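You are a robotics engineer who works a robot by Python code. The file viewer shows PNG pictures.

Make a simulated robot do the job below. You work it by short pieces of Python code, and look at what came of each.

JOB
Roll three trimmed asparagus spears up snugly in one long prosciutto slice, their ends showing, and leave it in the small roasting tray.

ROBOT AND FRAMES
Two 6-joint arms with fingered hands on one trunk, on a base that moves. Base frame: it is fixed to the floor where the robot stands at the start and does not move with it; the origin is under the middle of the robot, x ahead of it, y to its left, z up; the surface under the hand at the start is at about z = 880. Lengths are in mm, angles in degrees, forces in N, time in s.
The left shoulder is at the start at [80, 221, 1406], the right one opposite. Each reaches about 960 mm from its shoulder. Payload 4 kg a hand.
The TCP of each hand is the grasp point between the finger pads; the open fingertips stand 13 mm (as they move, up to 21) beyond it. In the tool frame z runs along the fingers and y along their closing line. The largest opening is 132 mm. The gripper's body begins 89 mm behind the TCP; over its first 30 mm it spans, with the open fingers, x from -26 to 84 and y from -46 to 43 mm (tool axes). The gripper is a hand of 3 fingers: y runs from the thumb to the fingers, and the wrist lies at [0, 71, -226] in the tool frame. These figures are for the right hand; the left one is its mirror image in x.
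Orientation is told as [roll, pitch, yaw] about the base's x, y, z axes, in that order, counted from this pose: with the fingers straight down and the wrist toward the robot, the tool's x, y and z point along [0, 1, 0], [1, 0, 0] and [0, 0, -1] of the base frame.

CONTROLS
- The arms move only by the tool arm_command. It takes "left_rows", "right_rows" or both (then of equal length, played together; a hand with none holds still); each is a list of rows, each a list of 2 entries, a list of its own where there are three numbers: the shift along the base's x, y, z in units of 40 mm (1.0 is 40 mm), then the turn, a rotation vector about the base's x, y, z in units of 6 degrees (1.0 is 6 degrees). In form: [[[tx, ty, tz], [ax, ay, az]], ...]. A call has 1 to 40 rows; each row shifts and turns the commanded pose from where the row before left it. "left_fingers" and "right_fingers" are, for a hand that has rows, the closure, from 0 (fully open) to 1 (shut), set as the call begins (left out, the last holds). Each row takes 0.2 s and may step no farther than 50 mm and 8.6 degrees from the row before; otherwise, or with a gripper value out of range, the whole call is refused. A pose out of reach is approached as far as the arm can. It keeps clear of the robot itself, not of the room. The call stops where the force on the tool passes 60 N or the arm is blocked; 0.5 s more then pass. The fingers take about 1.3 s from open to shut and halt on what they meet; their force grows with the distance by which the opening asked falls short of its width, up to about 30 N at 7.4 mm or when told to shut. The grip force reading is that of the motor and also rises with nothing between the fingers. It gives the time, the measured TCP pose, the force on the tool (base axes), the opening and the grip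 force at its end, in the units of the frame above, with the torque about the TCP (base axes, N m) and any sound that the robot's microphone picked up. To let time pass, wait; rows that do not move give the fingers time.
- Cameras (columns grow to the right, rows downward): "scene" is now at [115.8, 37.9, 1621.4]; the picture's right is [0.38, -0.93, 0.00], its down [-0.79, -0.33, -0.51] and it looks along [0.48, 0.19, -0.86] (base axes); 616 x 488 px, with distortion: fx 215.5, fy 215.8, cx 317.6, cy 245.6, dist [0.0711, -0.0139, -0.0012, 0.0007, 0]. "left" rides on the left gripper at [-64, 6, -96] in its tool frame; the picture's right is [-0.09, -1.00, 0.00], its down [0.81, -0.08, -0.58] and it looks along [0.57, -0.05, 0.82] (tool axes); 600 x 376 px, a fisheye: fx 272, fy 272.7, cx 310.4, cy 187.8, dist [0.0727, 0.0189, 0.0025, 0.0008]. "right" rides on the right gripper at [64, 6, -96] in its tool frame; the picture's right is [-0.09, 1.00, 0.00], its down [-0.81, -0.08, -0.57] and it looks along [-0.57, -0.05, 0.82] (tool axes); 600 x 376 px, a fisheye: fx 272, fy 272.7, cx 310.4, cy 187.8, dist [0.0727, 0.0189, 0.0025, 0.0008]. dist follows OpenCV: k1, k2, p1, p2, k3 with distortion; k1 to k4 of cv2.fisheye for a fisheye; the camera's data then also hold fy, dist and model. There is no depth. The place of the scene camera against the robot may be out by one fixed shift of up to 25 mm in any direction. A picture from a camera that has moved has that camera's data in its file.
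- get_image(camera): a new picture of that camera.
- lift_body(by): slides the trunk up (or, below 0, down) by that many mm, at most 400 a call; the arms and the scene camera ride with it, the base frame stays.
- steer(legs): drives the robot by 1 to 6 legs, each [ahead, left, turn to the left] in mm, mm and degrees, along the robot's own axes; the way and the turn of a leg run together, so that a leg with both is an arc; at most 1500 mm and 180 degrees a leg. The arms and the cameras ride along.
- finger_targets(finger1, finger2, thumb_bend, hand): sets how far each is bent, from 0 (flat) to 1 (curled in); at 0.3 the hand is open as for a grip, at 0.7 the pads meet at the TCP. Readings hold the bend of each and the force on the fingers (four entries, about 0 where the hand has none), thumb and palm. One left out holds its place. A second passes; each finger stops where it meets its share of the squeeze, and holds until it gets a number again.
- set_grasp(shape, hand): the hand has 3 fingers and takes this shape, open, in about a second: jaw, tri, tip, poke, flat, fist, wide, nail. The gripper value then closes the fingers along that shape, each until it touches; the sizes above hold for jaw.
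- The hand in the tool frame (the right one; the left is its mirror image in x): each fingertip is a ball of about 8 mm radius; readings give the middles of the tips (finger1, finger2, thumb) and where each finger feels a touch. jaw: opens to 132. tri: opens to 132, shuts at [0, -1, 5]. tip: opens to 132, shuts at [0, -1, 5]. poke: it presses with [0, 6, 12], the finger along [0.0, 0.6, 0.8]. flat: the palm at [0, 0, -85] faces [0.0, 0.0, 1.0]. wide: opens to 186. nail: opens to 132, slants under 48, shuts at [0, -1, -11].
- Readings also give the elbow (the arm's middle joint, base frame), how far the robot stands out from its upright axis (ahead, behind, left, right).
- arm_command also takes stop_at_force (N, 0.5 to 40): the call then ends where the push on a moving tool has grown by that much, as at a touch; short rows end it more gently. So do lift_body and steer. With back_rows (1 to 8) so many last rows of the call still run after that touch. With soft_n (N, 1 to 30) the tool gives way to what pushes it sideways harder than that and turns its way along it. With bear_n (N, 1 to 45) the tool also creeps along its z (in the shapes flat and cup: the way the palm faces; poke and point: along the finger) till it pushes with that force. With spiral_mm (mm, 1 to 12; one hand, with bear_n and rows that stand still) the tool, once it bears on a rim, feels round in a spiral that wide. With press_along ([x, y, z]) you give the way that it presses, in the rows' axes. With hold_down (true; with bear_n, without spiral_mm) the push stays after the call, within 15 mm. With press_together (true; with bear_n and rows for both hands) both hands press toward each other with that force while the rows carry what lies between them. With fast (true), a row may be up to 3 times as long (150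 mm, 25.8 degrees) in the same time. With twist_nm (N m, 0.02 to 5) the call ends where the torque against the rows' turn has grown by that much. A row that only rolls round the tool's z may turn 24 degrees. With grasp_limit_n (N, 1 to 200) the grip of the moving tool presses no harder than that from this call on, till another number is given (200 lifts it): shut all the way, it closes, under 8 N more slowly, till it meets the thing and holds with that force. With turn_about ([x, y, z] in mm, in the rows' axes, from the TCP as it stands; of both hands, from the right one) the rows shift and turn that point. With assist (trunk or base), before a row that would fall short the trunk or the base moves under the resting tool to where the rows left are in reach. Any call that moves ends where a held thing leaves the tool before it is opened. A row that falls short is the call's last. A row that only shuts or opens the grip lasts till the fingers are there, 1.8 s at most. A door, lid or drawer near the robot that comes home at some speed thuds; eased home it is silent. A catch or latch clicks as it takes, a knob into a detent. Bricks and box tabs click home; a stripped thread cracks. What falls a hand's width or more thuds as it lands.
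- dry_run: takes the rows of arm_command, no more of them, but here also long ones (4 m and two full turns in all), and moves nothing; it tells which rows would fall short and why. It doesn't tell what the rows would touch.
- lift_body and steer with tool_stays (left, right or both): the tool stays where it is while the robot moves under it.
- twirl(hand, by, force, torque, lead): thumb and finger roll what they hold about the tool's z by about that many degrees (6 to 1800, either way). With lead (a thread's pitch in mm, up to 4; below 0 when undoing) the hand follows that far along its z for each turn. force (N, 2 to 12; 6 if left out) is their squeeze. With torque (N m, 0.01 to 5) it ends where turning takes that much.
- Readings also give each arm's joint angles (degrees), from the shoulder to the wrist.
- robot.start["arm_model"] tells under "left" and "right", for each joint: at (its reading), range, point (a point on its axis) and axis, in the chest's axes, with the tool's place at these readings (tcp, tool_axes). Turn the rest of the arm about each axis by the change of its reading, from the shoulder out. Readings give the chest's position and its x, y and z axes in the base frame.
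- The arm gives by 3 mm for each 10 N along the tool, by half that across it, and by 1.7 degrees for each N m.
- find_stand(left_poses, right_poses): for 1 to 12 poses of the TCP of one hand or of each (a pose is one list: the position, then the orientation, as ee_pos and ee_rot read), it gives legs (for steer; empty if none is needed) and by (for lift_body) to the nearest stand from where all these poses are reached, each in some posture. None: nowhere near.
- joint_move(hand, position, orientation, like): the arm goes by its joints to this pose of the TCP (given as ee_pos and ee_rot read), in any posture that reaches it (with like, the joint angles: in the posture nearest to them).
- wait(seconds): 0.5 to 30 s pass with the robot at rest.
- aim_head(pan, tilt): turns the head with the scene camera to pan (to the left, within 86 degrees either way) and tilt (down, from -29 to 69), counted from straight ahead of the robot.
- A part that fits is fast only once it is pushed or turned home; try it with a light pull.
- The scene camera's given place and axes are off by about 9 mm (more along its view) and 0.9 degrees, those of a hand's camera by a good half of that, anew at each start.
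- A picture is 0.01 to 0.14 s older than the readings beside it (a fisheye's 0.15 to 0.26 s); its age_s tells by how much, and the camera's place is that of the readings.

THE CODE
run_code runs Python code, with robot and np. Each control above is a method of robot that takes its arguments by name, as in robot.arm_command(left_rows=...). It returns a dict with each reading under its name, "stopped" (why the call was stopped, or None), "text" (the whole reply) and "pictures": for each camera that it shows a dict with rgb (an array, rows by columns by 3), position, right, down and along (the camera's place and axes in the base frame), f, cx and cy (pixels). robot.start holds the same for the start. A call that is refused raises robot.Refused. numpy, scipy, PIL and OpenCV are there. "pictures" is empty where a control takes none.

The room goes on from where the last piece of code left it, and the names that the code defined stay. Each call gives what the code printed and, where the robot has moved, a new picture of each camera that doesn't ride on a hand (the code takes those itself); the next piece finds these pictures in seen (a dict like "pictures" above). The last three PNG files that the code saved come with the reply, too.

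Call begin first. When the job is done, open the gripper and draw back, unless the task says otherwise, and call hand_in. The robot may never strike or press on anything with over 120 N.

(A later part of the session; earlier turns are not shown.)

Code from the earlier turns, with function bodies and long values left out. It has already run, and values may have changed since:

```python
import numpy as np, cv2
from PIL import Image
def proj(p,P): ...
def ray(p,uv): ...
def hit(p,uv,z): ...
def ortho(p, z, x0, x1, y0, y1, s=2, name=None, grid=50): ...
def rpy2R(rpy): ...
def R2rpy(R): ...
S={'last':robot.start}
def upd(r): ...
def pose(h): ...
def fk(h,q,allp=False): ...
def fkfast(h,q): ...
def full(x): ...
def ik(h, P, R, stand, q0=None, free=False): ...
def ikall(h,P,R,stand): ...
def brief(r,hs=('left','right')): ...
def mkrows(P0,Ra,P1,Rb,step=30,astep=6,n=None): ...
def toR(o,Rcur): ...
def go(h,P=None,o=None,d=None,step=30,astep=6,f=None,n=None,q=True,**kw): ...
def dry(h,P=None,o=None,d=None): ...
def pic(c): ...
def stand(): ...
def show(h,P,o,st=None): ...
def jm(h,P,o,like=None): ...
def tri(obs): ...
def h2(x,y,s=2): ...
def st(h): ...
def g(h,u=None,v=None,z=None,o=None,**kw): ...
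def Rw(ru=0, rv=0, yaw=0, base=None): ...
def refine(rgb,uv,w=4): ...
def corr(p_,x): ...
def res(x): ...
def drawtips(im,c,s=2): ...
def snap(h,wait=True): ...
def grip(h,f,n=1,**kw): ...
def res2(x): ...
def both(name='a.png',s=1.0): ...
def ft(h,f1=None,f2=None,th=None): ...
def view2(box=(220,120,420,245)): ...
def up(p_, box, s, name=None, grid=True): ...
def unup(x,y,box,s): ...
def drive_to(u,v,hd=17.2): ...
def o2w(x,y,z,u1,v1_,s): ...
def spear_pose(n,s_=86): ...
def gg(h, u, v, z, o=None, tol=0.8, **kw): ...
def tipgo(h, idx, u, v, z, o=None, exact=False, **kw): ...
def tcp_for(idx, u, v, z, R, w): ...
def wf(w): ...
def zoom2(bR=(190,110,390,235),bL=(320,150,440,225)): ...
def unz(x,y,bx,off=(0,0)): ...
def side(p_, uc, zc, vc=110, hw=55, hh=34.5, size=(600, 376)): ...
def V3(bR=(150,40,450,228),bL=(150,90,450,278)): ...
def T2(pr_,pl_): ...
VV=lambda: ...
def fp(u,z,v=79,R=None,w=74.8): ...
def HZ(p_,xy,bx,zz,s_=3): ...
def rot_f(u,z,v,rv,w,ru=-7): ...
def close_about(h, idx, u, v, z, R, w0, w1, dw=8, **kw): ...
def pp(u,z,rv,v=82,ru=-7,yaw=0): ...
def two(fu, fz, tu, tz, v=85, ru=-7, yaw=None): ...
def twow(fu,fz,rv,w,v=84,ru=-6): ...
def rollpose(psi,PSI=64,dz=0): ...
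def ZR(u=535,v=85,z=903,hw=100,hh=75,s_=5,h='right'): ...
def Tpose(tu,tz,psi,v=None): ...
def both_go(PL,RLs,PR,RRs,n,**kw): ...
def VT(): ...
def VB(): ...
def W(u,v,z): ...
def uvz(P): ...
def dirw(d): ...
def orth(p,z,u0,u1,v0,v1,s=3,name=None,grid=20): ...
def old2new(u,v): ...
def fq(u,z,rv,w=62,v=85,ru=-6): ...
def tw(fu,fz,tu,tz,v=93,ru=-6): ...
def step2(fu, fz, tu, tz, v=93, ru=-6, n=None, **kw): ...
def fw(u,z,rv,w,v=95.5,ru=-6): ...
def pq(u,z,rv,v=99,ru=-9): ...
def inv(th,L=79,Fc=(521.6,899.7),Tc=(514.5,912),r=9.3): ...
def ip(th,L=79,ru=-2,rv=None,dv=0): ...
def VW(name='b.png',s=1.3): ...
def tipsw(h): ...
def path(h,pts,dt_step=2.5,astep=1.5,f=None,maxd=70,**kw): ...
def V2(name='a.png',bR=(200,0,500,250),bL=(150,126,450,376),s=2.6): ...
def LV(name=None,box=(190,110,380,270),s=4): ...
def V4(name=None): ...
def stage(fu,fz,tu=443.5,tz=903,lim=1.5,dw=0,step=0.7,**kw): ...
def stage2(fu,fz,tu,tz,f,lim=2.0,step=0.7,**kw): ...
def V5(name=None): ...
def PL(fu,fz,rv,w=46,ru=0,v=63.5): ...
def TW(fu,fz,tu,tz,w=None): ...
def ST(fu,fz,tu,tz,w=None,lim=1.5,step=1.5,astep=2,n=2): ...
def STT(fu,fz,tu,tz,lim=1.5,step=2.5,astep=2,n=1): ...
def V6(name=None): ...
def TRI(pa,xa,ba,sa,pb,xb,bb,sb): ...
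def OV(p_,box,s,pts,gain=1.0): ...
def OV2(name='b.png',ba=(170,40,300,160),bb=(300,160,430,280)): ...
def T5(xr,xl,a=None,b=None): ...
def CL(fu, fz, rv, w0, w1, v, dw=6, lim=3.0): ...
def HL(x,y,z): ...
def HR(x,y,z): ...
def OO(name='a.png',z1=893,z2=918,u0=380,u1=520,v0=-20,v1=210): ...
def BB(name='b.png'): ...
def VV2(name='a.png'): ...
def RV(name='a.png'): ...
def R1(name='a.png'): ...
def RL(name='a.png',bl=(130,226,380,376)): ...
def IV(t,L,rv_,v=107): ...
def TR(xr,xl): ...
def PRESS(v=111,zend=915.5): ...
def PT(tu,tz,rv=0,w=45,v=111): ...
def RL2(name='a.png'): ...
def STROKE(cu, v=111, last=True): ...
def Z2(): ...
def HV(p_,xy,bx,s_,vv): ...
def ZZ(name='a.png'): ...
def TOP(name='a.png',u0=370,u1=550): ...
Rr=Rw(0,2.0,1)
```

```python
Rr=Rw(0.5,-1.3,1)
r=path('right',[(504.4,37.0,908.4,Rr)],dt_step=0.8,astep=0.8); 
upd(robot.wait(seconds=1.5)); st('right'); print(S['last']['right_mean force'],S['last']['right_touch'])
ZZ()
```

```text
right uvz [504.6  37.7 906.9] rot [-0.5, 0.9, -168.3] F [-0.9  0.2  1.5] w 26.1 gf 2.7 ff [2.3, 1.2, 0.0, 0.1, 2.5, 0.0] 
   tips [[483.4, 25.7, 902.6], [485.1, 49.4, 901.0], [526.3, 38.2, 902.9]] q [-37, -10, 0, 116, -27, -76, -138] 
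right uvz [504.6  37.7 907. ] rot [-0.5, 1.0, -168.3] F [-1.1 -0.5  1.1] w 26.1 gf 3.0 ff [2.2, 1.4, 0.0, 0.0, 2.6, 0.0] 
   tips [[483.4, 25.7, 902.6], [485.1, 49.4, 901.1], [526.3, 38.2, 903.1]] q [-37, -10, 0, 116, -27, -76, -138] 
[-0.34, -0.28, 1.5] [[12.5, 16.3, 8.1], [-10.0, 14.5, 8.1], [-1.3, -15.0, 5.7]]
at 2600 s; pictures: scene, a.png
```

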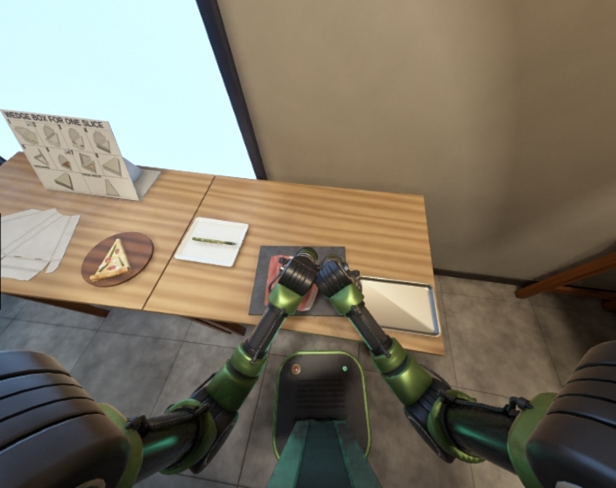

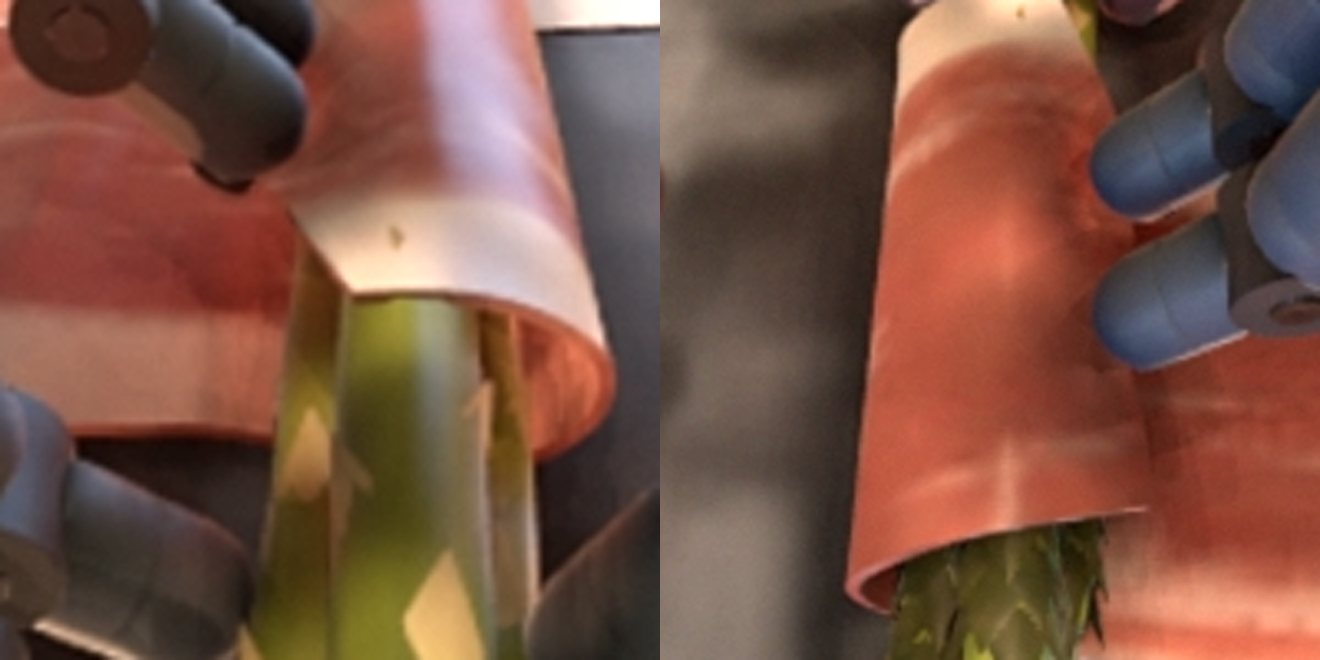

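```python
YL=-4.5
r=path('left',[PL(492.3,916,-18,w=60,v=116)],dt_step=1.2,astep=1.5,grasp_limit_n=1.0); st('left')
ZZ('b.png')
r=path('left',[PL(490,910,-24,w=60,v=116),PL(488,906,-27,w=60,v=116)],dt_step=1.0,astep=1.5); st('left'); st('right')
ZZ()
```

```text
left uvz [526.2 113.5 932.4] rot [0.0, 17.9, -174.2] F [-0.4  1.6  0.1] w 60.2 gf 0.0 ff [0.1, 0.0, 0.0, 0.1, 0.1, 0.0] 
   tips [[492.4, 128.3, 916.3], [490.5, 104.8, 916.4], [564.6, 110.5, 940.5]] q [-36, -16, 0, 121, -26, -52, -150] 
left uvz [526.2 113.5 932.4] rot [0.0, 17.9, -174.2] F [-0.4  1.6  0.1] w 60.2 gf 0.0 ff [0.1, 0.0, 0.0, 0.1, 0.1, 0.0] 
   tips [[492.4, 128.3, 916.3], [490.5, 104.8, 916.4], [564.6, 110.5, 940.5]] q [-36, -16, 0, 121, -26, -52, -150] 
left uvz [520.5 113.3 928.9] rot [0.1, 27.0, -173.7] F [-0.3 -0.9  0.5] w 60.2 gf 0.1 ff [0.1, 0.0, 0.0, 0.0, 0.1, 0.0] 
   tips [[489.6, 127.6, 907.5], [487.8, 104.1, 907.6], [557.2, 110.8, 943.0]] q [-39, -21, 0, 120, -40, -42, -136] 
left uvz [520.5 113.3 928.9] rot [0.1, 27.0, -173.7] F [-0.3 -0.9  0.5] w 60.2 gf 0.1 ff [0.1, 0.0, 0.0, 0.0, 0.1, 0.0] 
   tips [[489.6, 127.6, 907.5], [487.8, 104.1, 907.6], [557.2, 110.8, 943.0]] q [-39, -21, 0, 120, -40, -42, -136] 
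right uvz [504.4  37.8 907.2] rot [-0.5, 1.0, -168.3] F [-0.2 -0.7  2. ] w 26.2 gf 2.6 ff [2.3, 1.0, 0.1, 0.0, 2.5, 0.1] 
   tips [[482.6, 25.2, 901.4], [484.9, 49.4, 901.3], [526.1, 38.3, 903.3]] q [-37, -10, 0, 116, -27, -76, -138]
at 2609 s; pictures: scene, b.png, a.png
```

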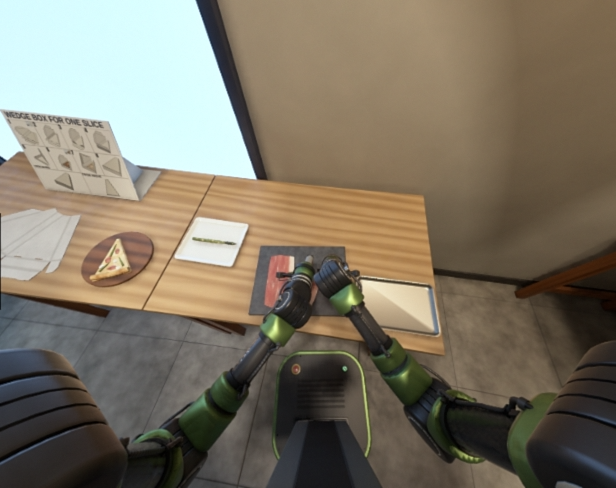

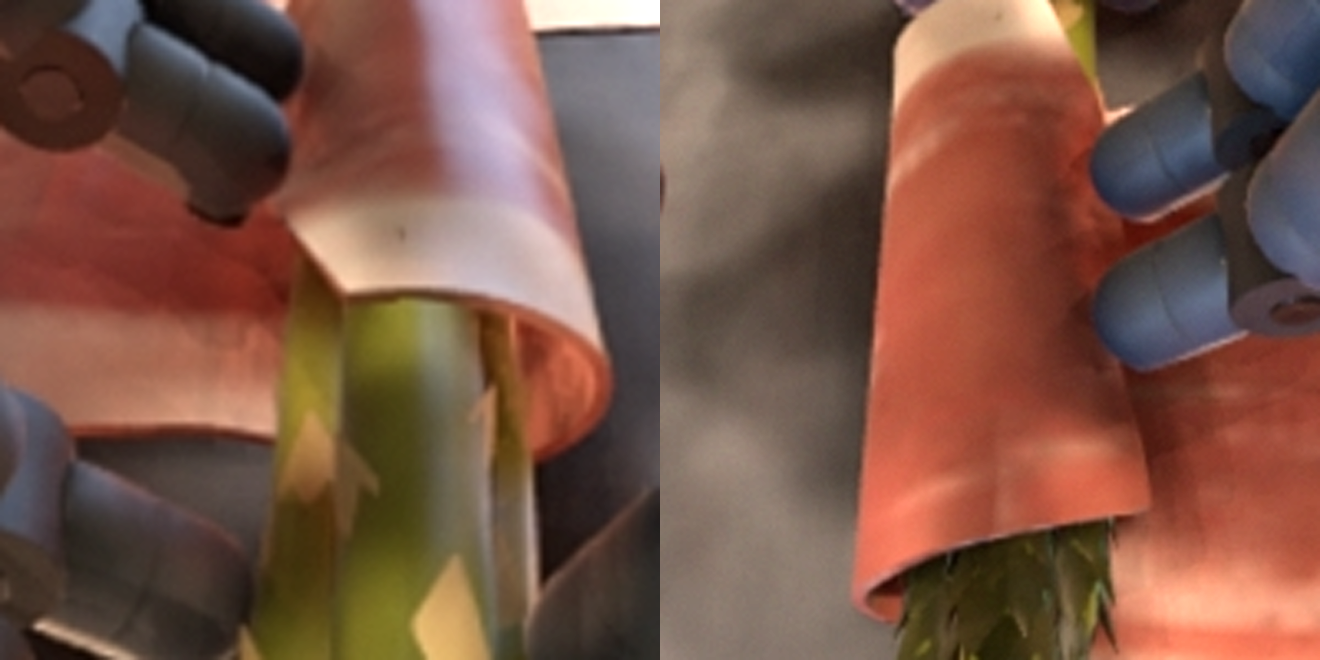

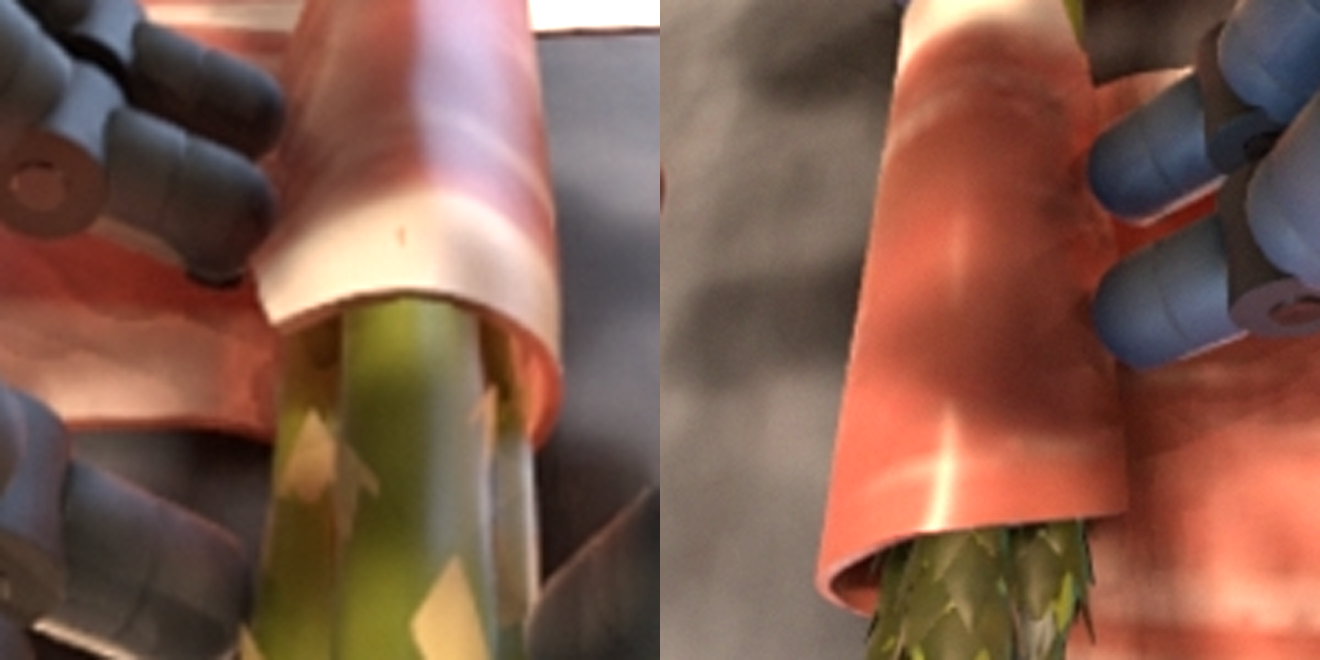

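```python
r=path('left',[PL(476,912,-25,w=60,v=116),PL(462,930,-15,w=60,v=116),PL(462,955,0,w=60,v=116)],dt_step=4,astep=2.5)
c=uvz(pose('left')[0]); Rl=Rw(0,0,-4.5)
r=path('left',[(507,125,965,Rl)],dt_step=5,astep=3)
upd(robot.set_grasp(shape='nail',hand='left'))
ims=[]
for w_ in (60,42,25):
    grip('left',wf(w_),n=3,grasp_limit_n=3)
    a=snap('right'); b=snap('left',False); L_=S['last']; print(w_,L_['left_width'],L_['left_fingertips'],L_['left_bend'])
    ims.append(np.vstack([up(a,(150,0,450,110),1.7),up(b,(150,120,450,290),1.7)]))
Image.fromarray(np.hstack(ims)).save('a.png')
```

```text
left uvz [499.7 114.1 959.2] rot [0.0, 0.2, -174.0] F [ 0.1 -0.1  0.6] w 60.1 gf 0.1 ff [0.1, 0.1, 0.1, 0.0, 0.0, 0.0] 
   tips [[462.7, 129.0, 954.5], [461.4, 104.9, 953.0], [538.9, 111.2, 955.2]] q [-33, -8, 0, 124, -14, -78, -160] 
left uvz [506.1 123.2 964.7] rot [0.0, 0.1, -174.0] F [-0.   0.5  0.5] w 60.1 gf 0.1 ff [0.1, 0.0, 0.0, 0.0, 0.0, 0.0] 
   tips [[469.1, 138.1, 960.0], [467.8, 114.0, 958.5], [545.2, 120.3, 960.7]] q [-31, -7, 0, 124, -13, -79, -162] 
60 60.2 [[-12.3, 37.6, -2.9], [11.7, 38.2, -3.1], [0.5, -38.9, -4.2]] [0.53, 0.53, 0.48]
42 42.5 [[-13.0, 28.4, -11.0], [11.9, 28.4, -11.4], [-0.2, -30.1, -12.2]] [0.61, 0.61, 0.48]
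25 26.8 [[-11.5, 20.8, -11.2], [12.1, 21.3, -10.8], [0.3, -22.5, -12.6]] [0.68, 0.68, 0.48]
at 2626 s; pictures: scene, a.png
```

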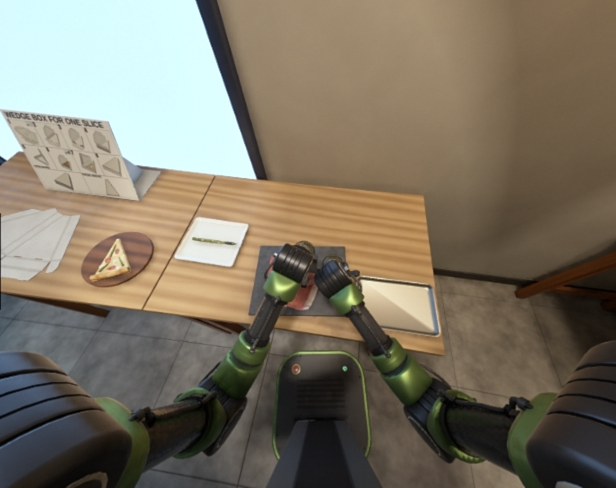

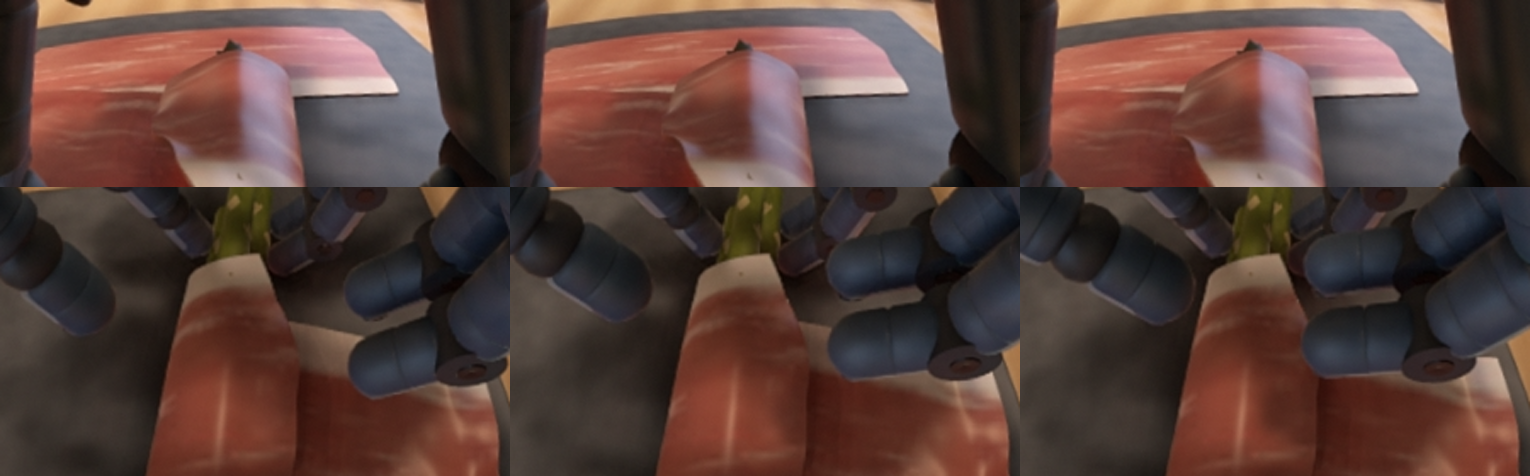

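```python
grip('left',wf(42),n=3,grasp_limit_n=3)
r=path('left',[(510,112,928,Rl)],dt_step=4,astep=3)
a=snap('right'); T_=tipsw('left'); print(T_)
Image.fromarray(OV(a,(170,0,430,130),5.5,[(*t,8,(0,255,0)) for t in T_],1.4)).save('a.png')
```

```text
left uvz [510.5 111.8 927.6] rot [0.0, -0.1, -173.9] F [-0.1 -0.6  0. ] w 42.3 gf 0.1 ff [0.0, 0.0, 0.1, 0.0, 0.1, 0.1] 
   tips [[483.0, 126.1, 938.3], [480.2, 101.6, 938.9], [540.3, 109.7, 939.2]] q [-32, -8, 0, 118, -14, -73, -160] 
[[483.12792197 126.02744708 938.34972556]
 [480.23678084 101.47689606 938.85147013]
 [540.33712074 109.58996762 939.24797139]]
at 2633 s; pictures: scene, a.png
```

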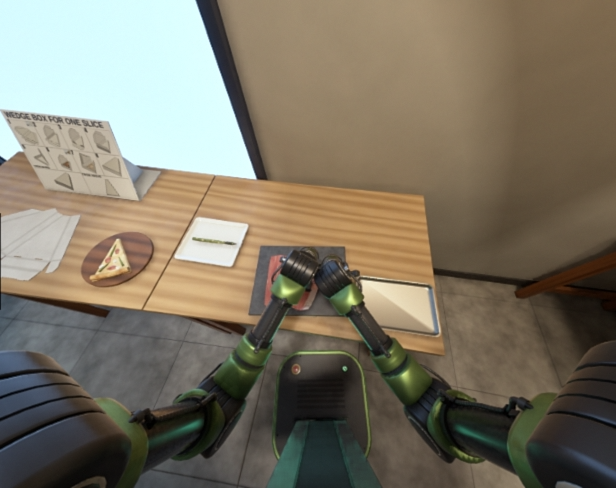

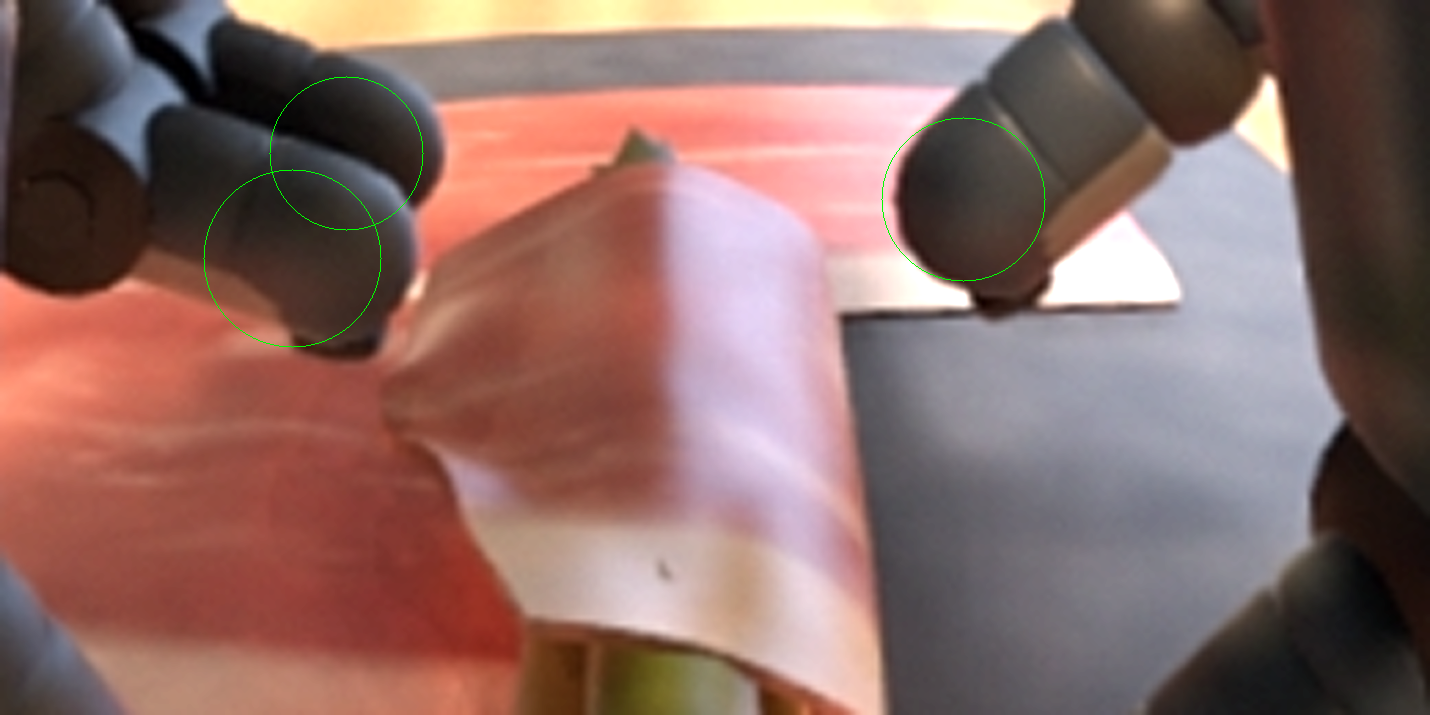

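```python
r=path('left',[(500,112,960,Rl)],dt_step=5)
upd(robot.set_grasp(shape='jaw',hand='left'))
grip('left',wf(60),n=3,grasp_limit_n=1.0)
YL=-4.5
r=path('left',[PL(470,945,-15,w=60,v=118),PL(482,928,-30,w=60,v=118),PL(485,916,-30,w=60,v=118),PL(490,910.5,-30,w=60,v=118)],dt_step=3,astep=3)
st('right')
ZZ()
```

```text
left uvz [500.  113.6 959.3] rot [0.0, -0.1, -173.9] F [-0.  -0.7 -0.9] w 42.3 gf 0.1 ff [0.0, 0.0, 0.0, 0.1, 0.1, 0.0] 
   tips [[472.5, 128.0, 970.0], [469.6, 103.4, 970.6], [529.7, 111.6, 970.9]] q [-33, -8, 0, 124, -14, -79, -160] 
left uvz [521.1 116.8 934.8] rot [-0.1, 29.8, -174.3] F [-1.1 -0.1  1.6] w 60.8 gf 0.0 ff [0.0, 0.0, 0.1, 0.1, 0.0, 0.1] 
   tips [[492.1, 131.6, 910.9], [490.3, 107.7, 911.2], [559.0, 113.3, 950.8]] q [-40, -22, 0, 121, -44, -40, -133] 
right uvz [504.4  37.8 907.2] rot [-0.4, 1.0, -168.4] F [ 0.  -0.3  1.3] w 26.0 gf 3.4 ff [2.2, 0.9, 0.0, 0.1, 2.7, 0.1] 
   tips [[484.0, 25.2, 901.7], [484.9, 49.4, 901.2], [526.4, 37.8, 905.3]] q [-37, -10, 0, 116, -27, -76, -138]
at 2647 s; pictures: scene, a.png
```

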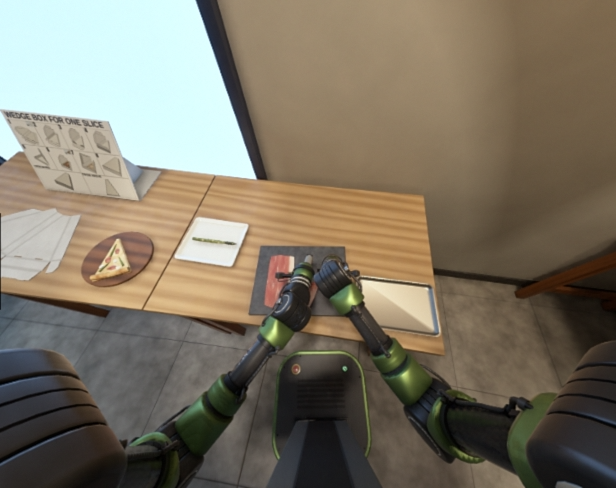

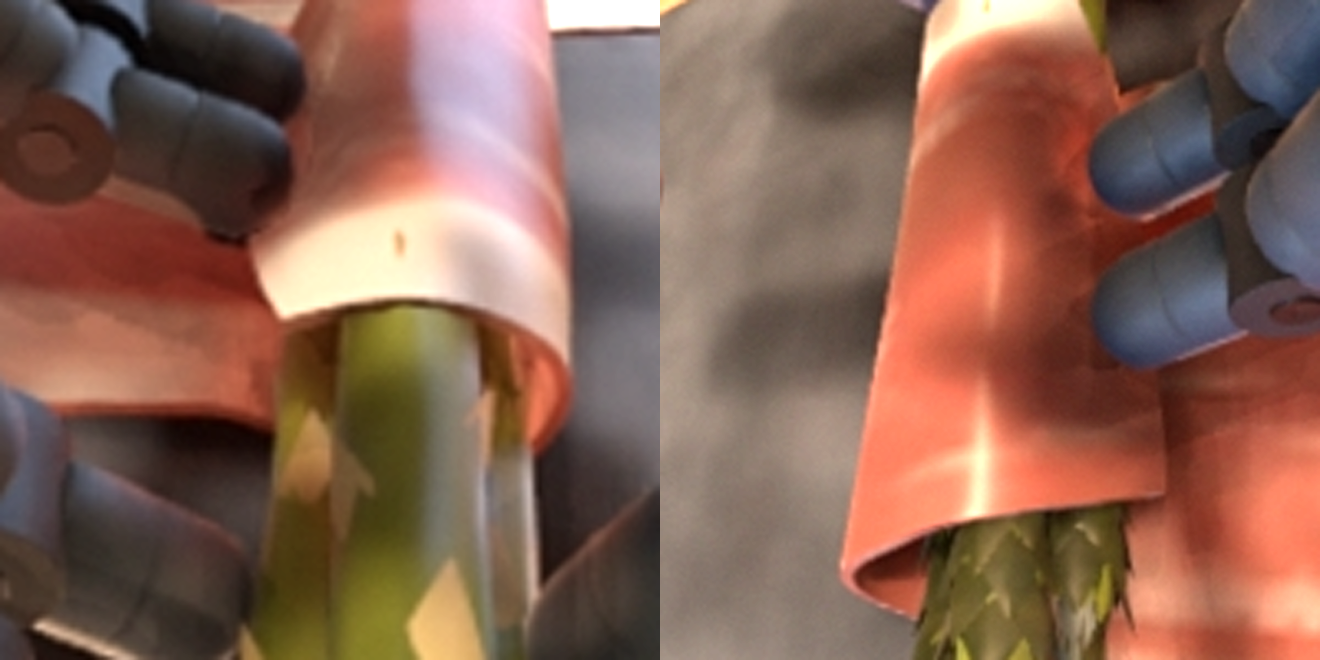

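```python
grip('right',wf(28.0),n=3,grasp_limit_n=2); 
r=path('right',[(504.5,37.6,908.0,Rr)],dt_step=1)
upd(robot.wait(seconds=1)); st('right'); print(S['last']['right_mean force'],S['last']['right_touch'])
r=path('left',[PL(489,908,-22,w=60,v=118),PL(488,905.5,-12,w=60,v=118)],dt_step=1.5,astep=2); st('left')
ZZ()
```

```text
right uvz [503.   37.1 907.5] rot [-0.4, 1.0, -168.4] F [ 0.  -0.3  0.5] w 29.1 gf 0.1 ff [0.8, 0.5, 0.0, 0.0, 1.1, 0.0] 
   tips [[480.3, 25.0, 901.1], [481.5, 48.6, 901.3], [526.1, 37.8, 905.3]] q [-37, -10, 0, 116, -27, -76, -138] 
right uvz [503.   37.3 907.9] rot [-0.4, 1.0, -168.4] F [-0.1 -0.3  2. ] w 27.7 gf 0.0 ff [1.1, 0.5, 0.0, 0.0, 1.9, 0.1] 
   tips [[480.3, 25.2, 901.5], [481.5, 48.8, 901.7], [526.1, 37.8, 904.0]] q [-37, -10, 0, 117, -27, -76, -138] 
[0.16, -0.34, 1.1] [[11.6, 16.1, 7.1], [-10.6, 14.6, 6.6], [-2.1, -15.6, 7.3]]
left uvz [526.1 112.3 918.5] rot [-0.2, 12.2, -174.2] F [0.  0.2 0.1] w 60.8 gf 0.0 ff [0.0, 0.1, 0.0, 0.1, 0.1, 0.0] 
   tips [[491.2, 127.5, 904.8], [489.5, 102.6, 904.9], [567.0, 108.5, 922.3]] q [-34, -13, 0, 118, -22, -57, -154] 
left uvz [526.1 112.3 918.5] rot [-0.2, 12.2, -174.2] F [0.  0.2 0.1] w 60.8 gf 0.0 ff [0.0, 0.1, 0.0, 0.1, 0.1, 0.0] 
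   tips [[491.2, 127.5, 904.8], [489.5, 102.6, 904.9], [567.0, 108.5, 922.3]] q [-34, -13, 0, 118, -22, -57, -154]
at 2657 s; pictures: scene, a.png
```

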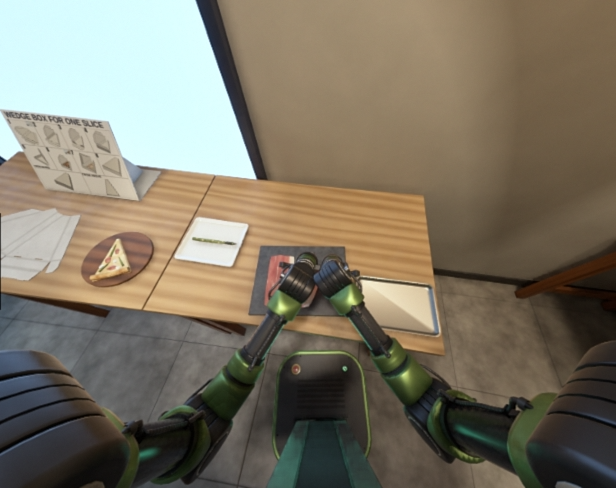

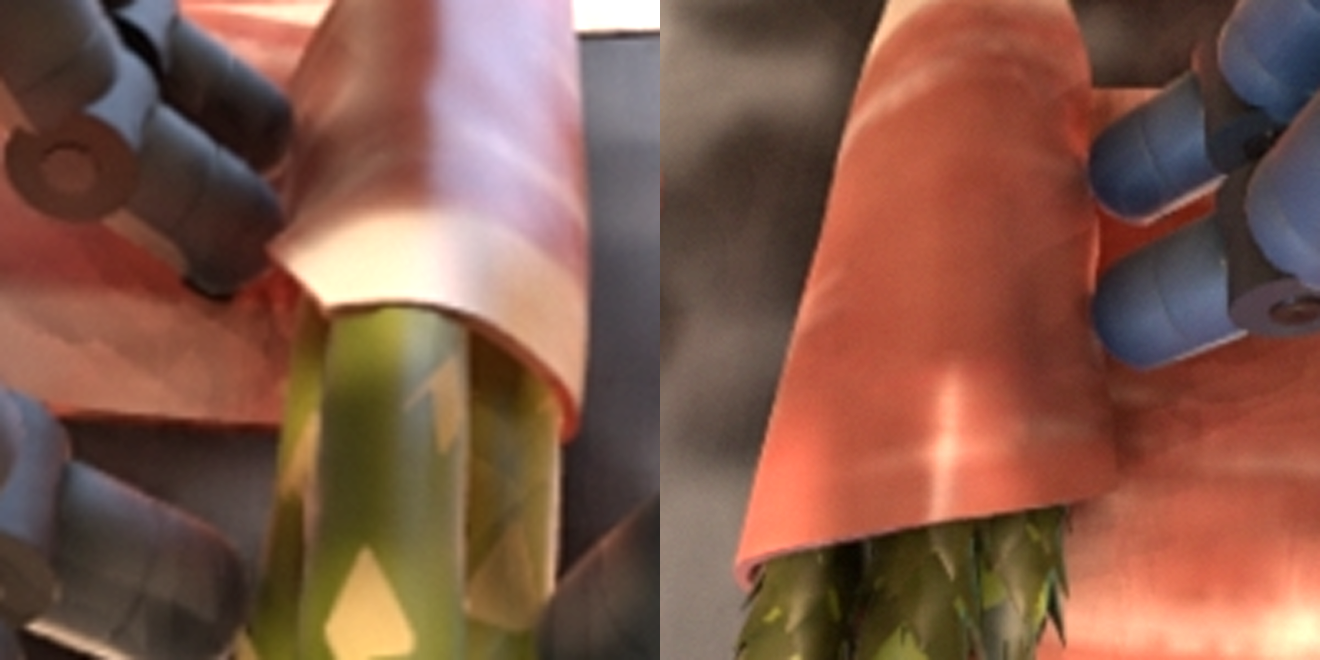

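```python
st('right'); RL2()
Image.fromarray(OV(S['L'],(210,270,400,376),6,[],1.8)).save('b.png')
```

```text
right uvz [505.   38.7 907.6] rot [-0.4, 1.0, -168.4] F [ 0.8 -0.   0.1] w 27.2 gf 0.1 ff [1.3, 0.4, 0.0, 0.0, 2.2, 0.0] 
   tips [[483.3, 26.2, 902.3], [483.8, 50.8, 901.2], [528.1, 39.1, 903.7]] q [-37, -10, 0, 117, -27, -76, -138]
at 2657 s; pictures: scene, a.png, b.png
```

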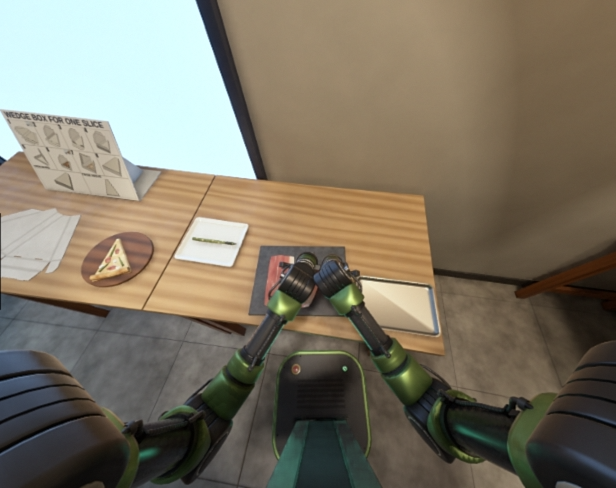

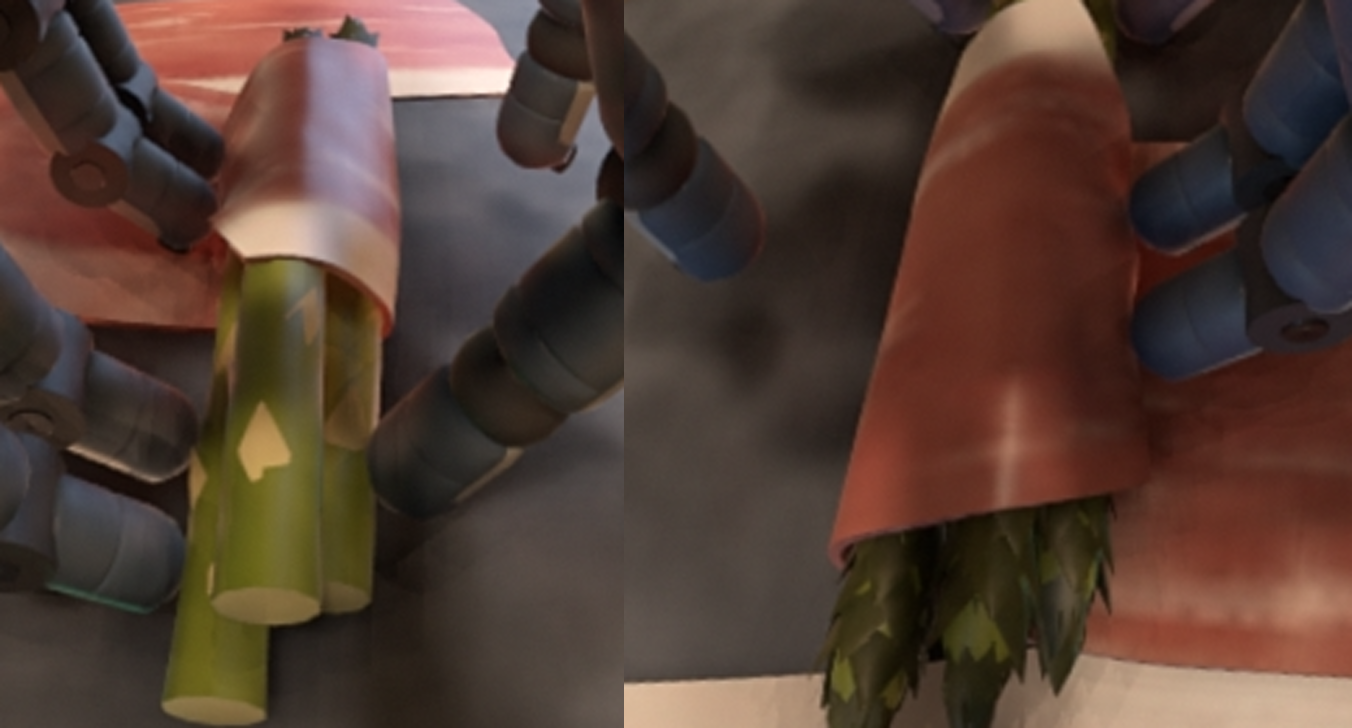

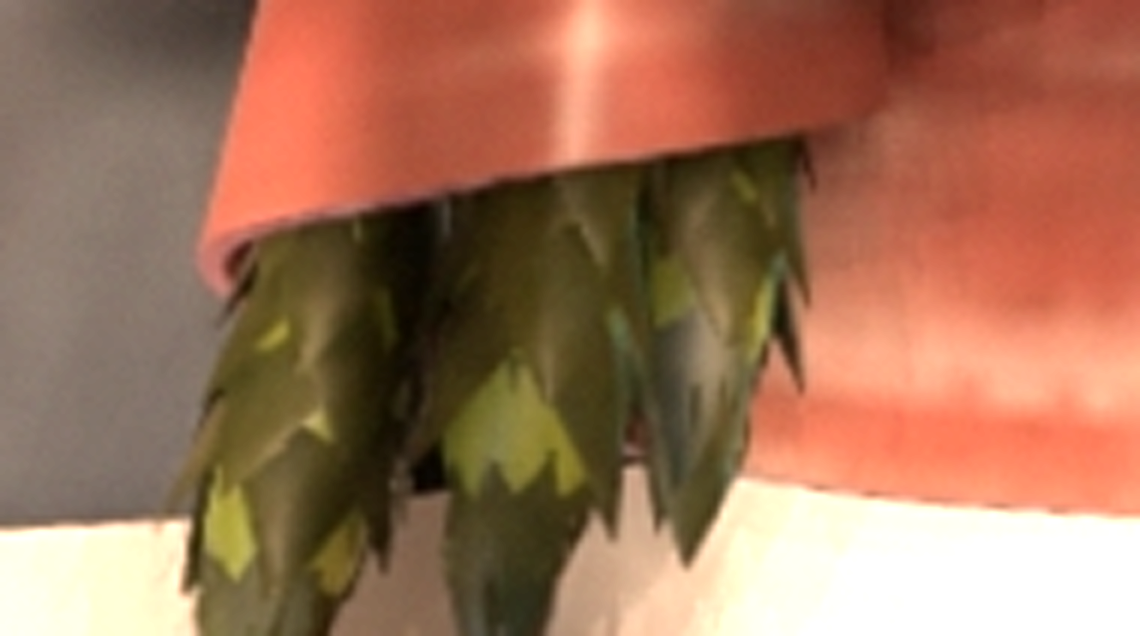

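```python
import inspect
RL2()
print(st('left')); print(st('right'))
```

```text
left uvz [525.9 112.2 918.4] rot [-0.2, 12.2, -174.2] F [-0.3 -0.   0.9] w 61.2 gf 0.1 ff [0.0, 0.0, 0.0, 0.1, 0.0, 0.0] 
   tips [[491.0, 127.4, 904.7], [487.7, 103.1, 905.4], [566.9, 108.4, 922.2]] q [-34, -13, 0, 118, -22, -57, -154] 
None
right uvz [505.   38.7 907.6] rot [-0.4, 1.0, -168.4] F [ 1.2 -0.8  0.5] w 28.7 gf 0.0 ff [1.5, 0.3, 0.0, 0.1, 2.5, 0.0] 
   tips [[482.4, 25.5, 901.9], [484.7, 51.0, 902.2], [527.7, 39.4, 905.0]] q [-37, -10, 0, 117, -27, -76, -138] 
None
at 2658 s; pictures: scene, a.png
```

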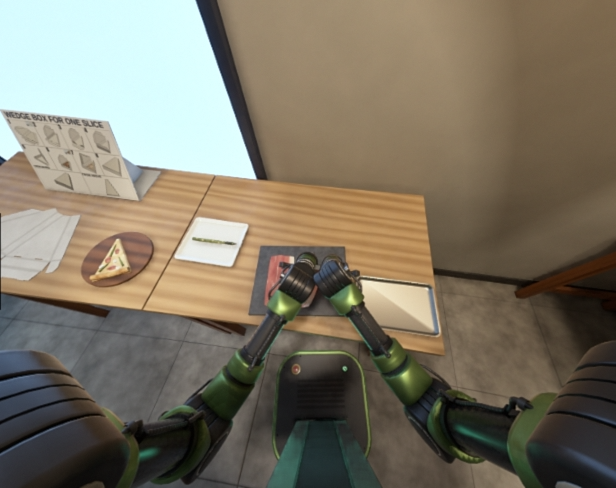

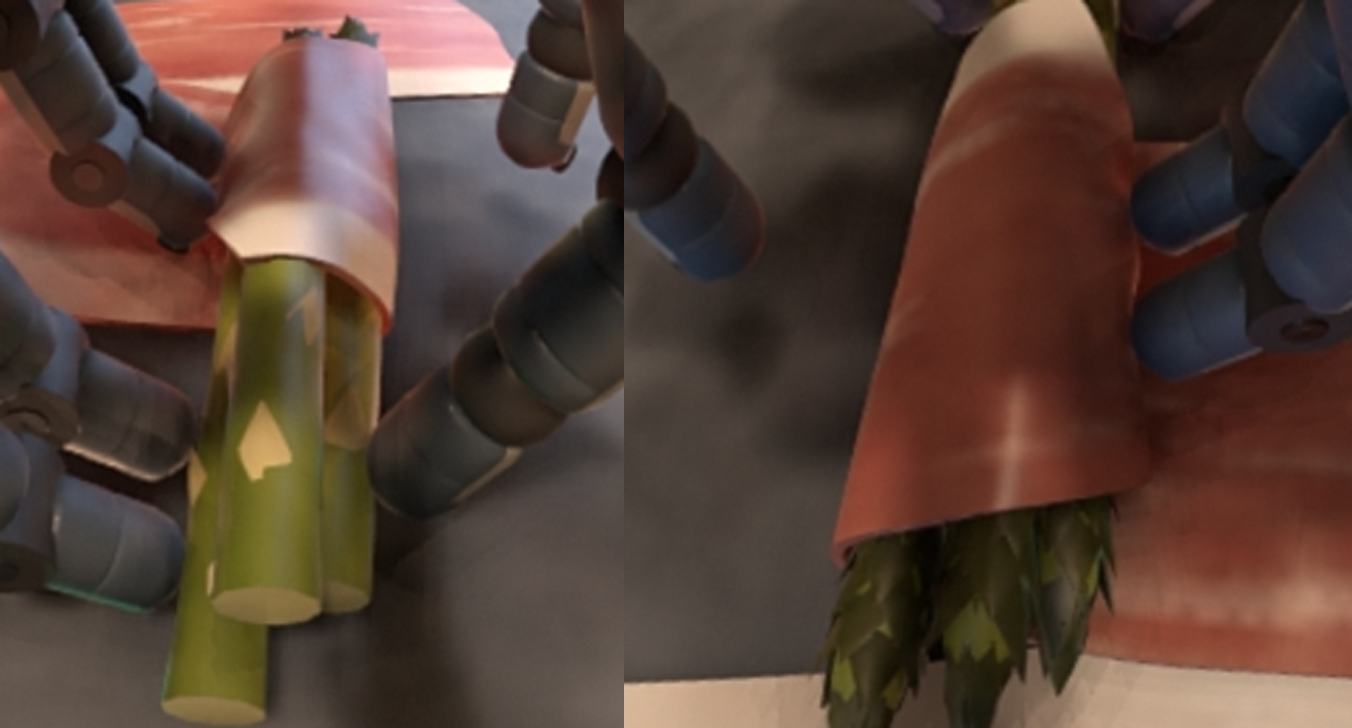

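```python
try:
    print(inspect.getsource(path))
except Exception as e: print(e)
from PIL import Image
pl=snap('left'); pr=snap('right')
print(type(pl), pl.keys() if isinstance(pl,dict) else '')
a=np.vstack([pl['rgb'],pr['rgb']])
Image.fromarray(a).resize((1200,1504),Image.LANCZOS).save('a.png')
```

```text
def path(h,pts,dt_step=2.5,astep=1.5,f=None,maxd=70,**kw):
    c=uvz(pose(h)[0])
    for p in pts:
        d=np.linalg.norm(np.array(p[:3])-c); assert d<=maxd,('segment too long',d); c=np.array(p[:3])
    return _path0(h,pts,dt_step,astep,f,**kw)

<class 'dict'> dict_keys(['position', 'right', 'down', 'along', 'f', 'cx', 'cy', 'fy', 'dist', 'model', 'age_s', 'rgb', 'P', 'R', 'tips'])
at 2659 s; pictures: scene, a.png
```

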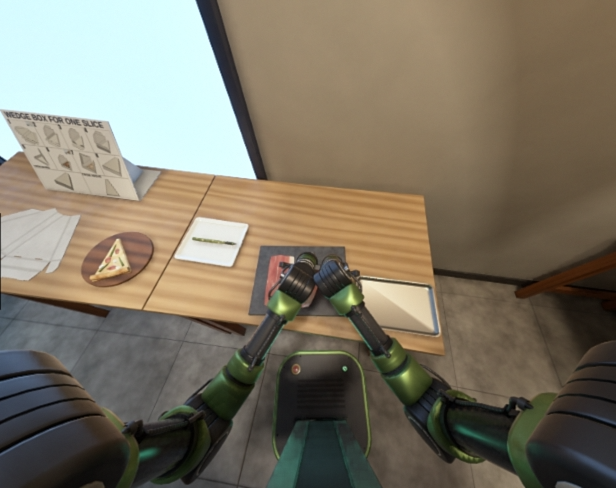

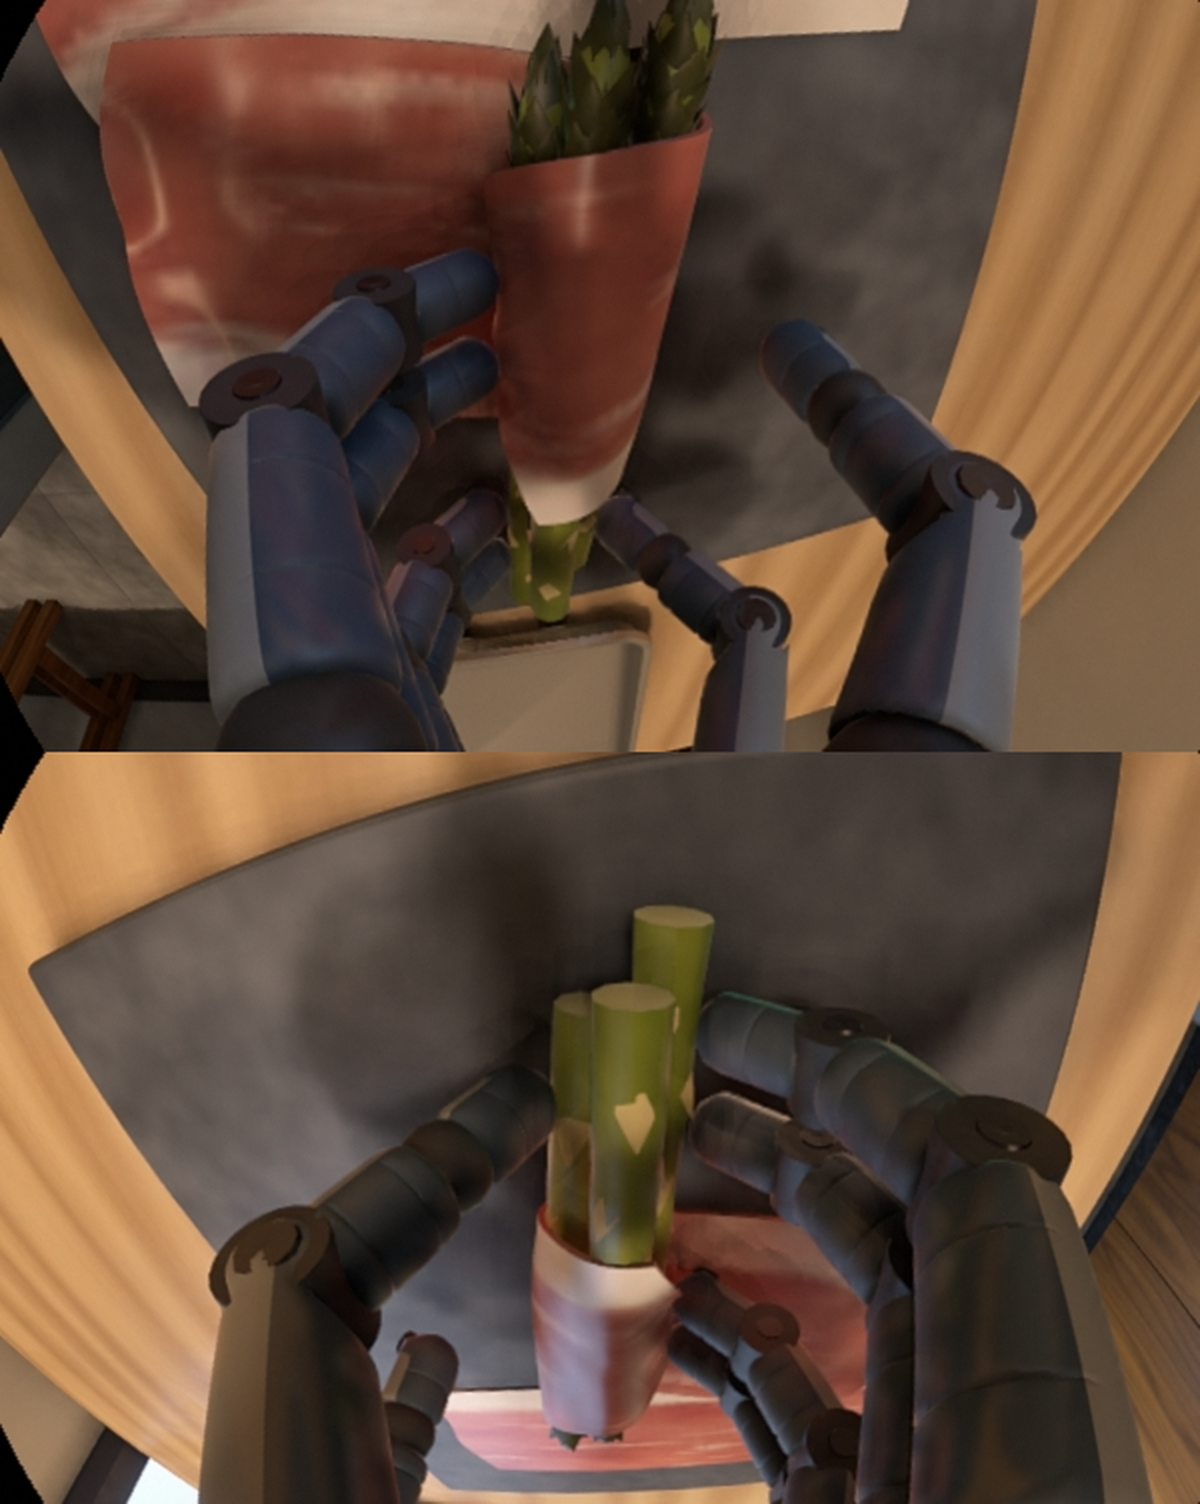

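```python
P,Rc=pose('left'); c=uvz(P)
r=path('left',[(c[0]-6,c[1]+0.4,c[2]+1,Rc),(c[0]-16,c[1]+1.2,c[2]+4,Rc)],dt_step=2.0)
RL2()
```

```text
left uvz [509.8 114.9 922.2] rot [-0.1, 12.3, -174.2] F [-0.5 -0.5  0.3] w 60.8 gf 0.1 ff [0.0, 0.0, 0.1, 0.0, 0.1, 0.1] 
   tips [[474.9, 130.1, 908.4], [472.9, 106.2, 909.4], [550.7, 111.1, 926.0]] q [-36, -16, 0, 121, -23, -58, -152]
at 2666 s; pictures: scene, a.png
```

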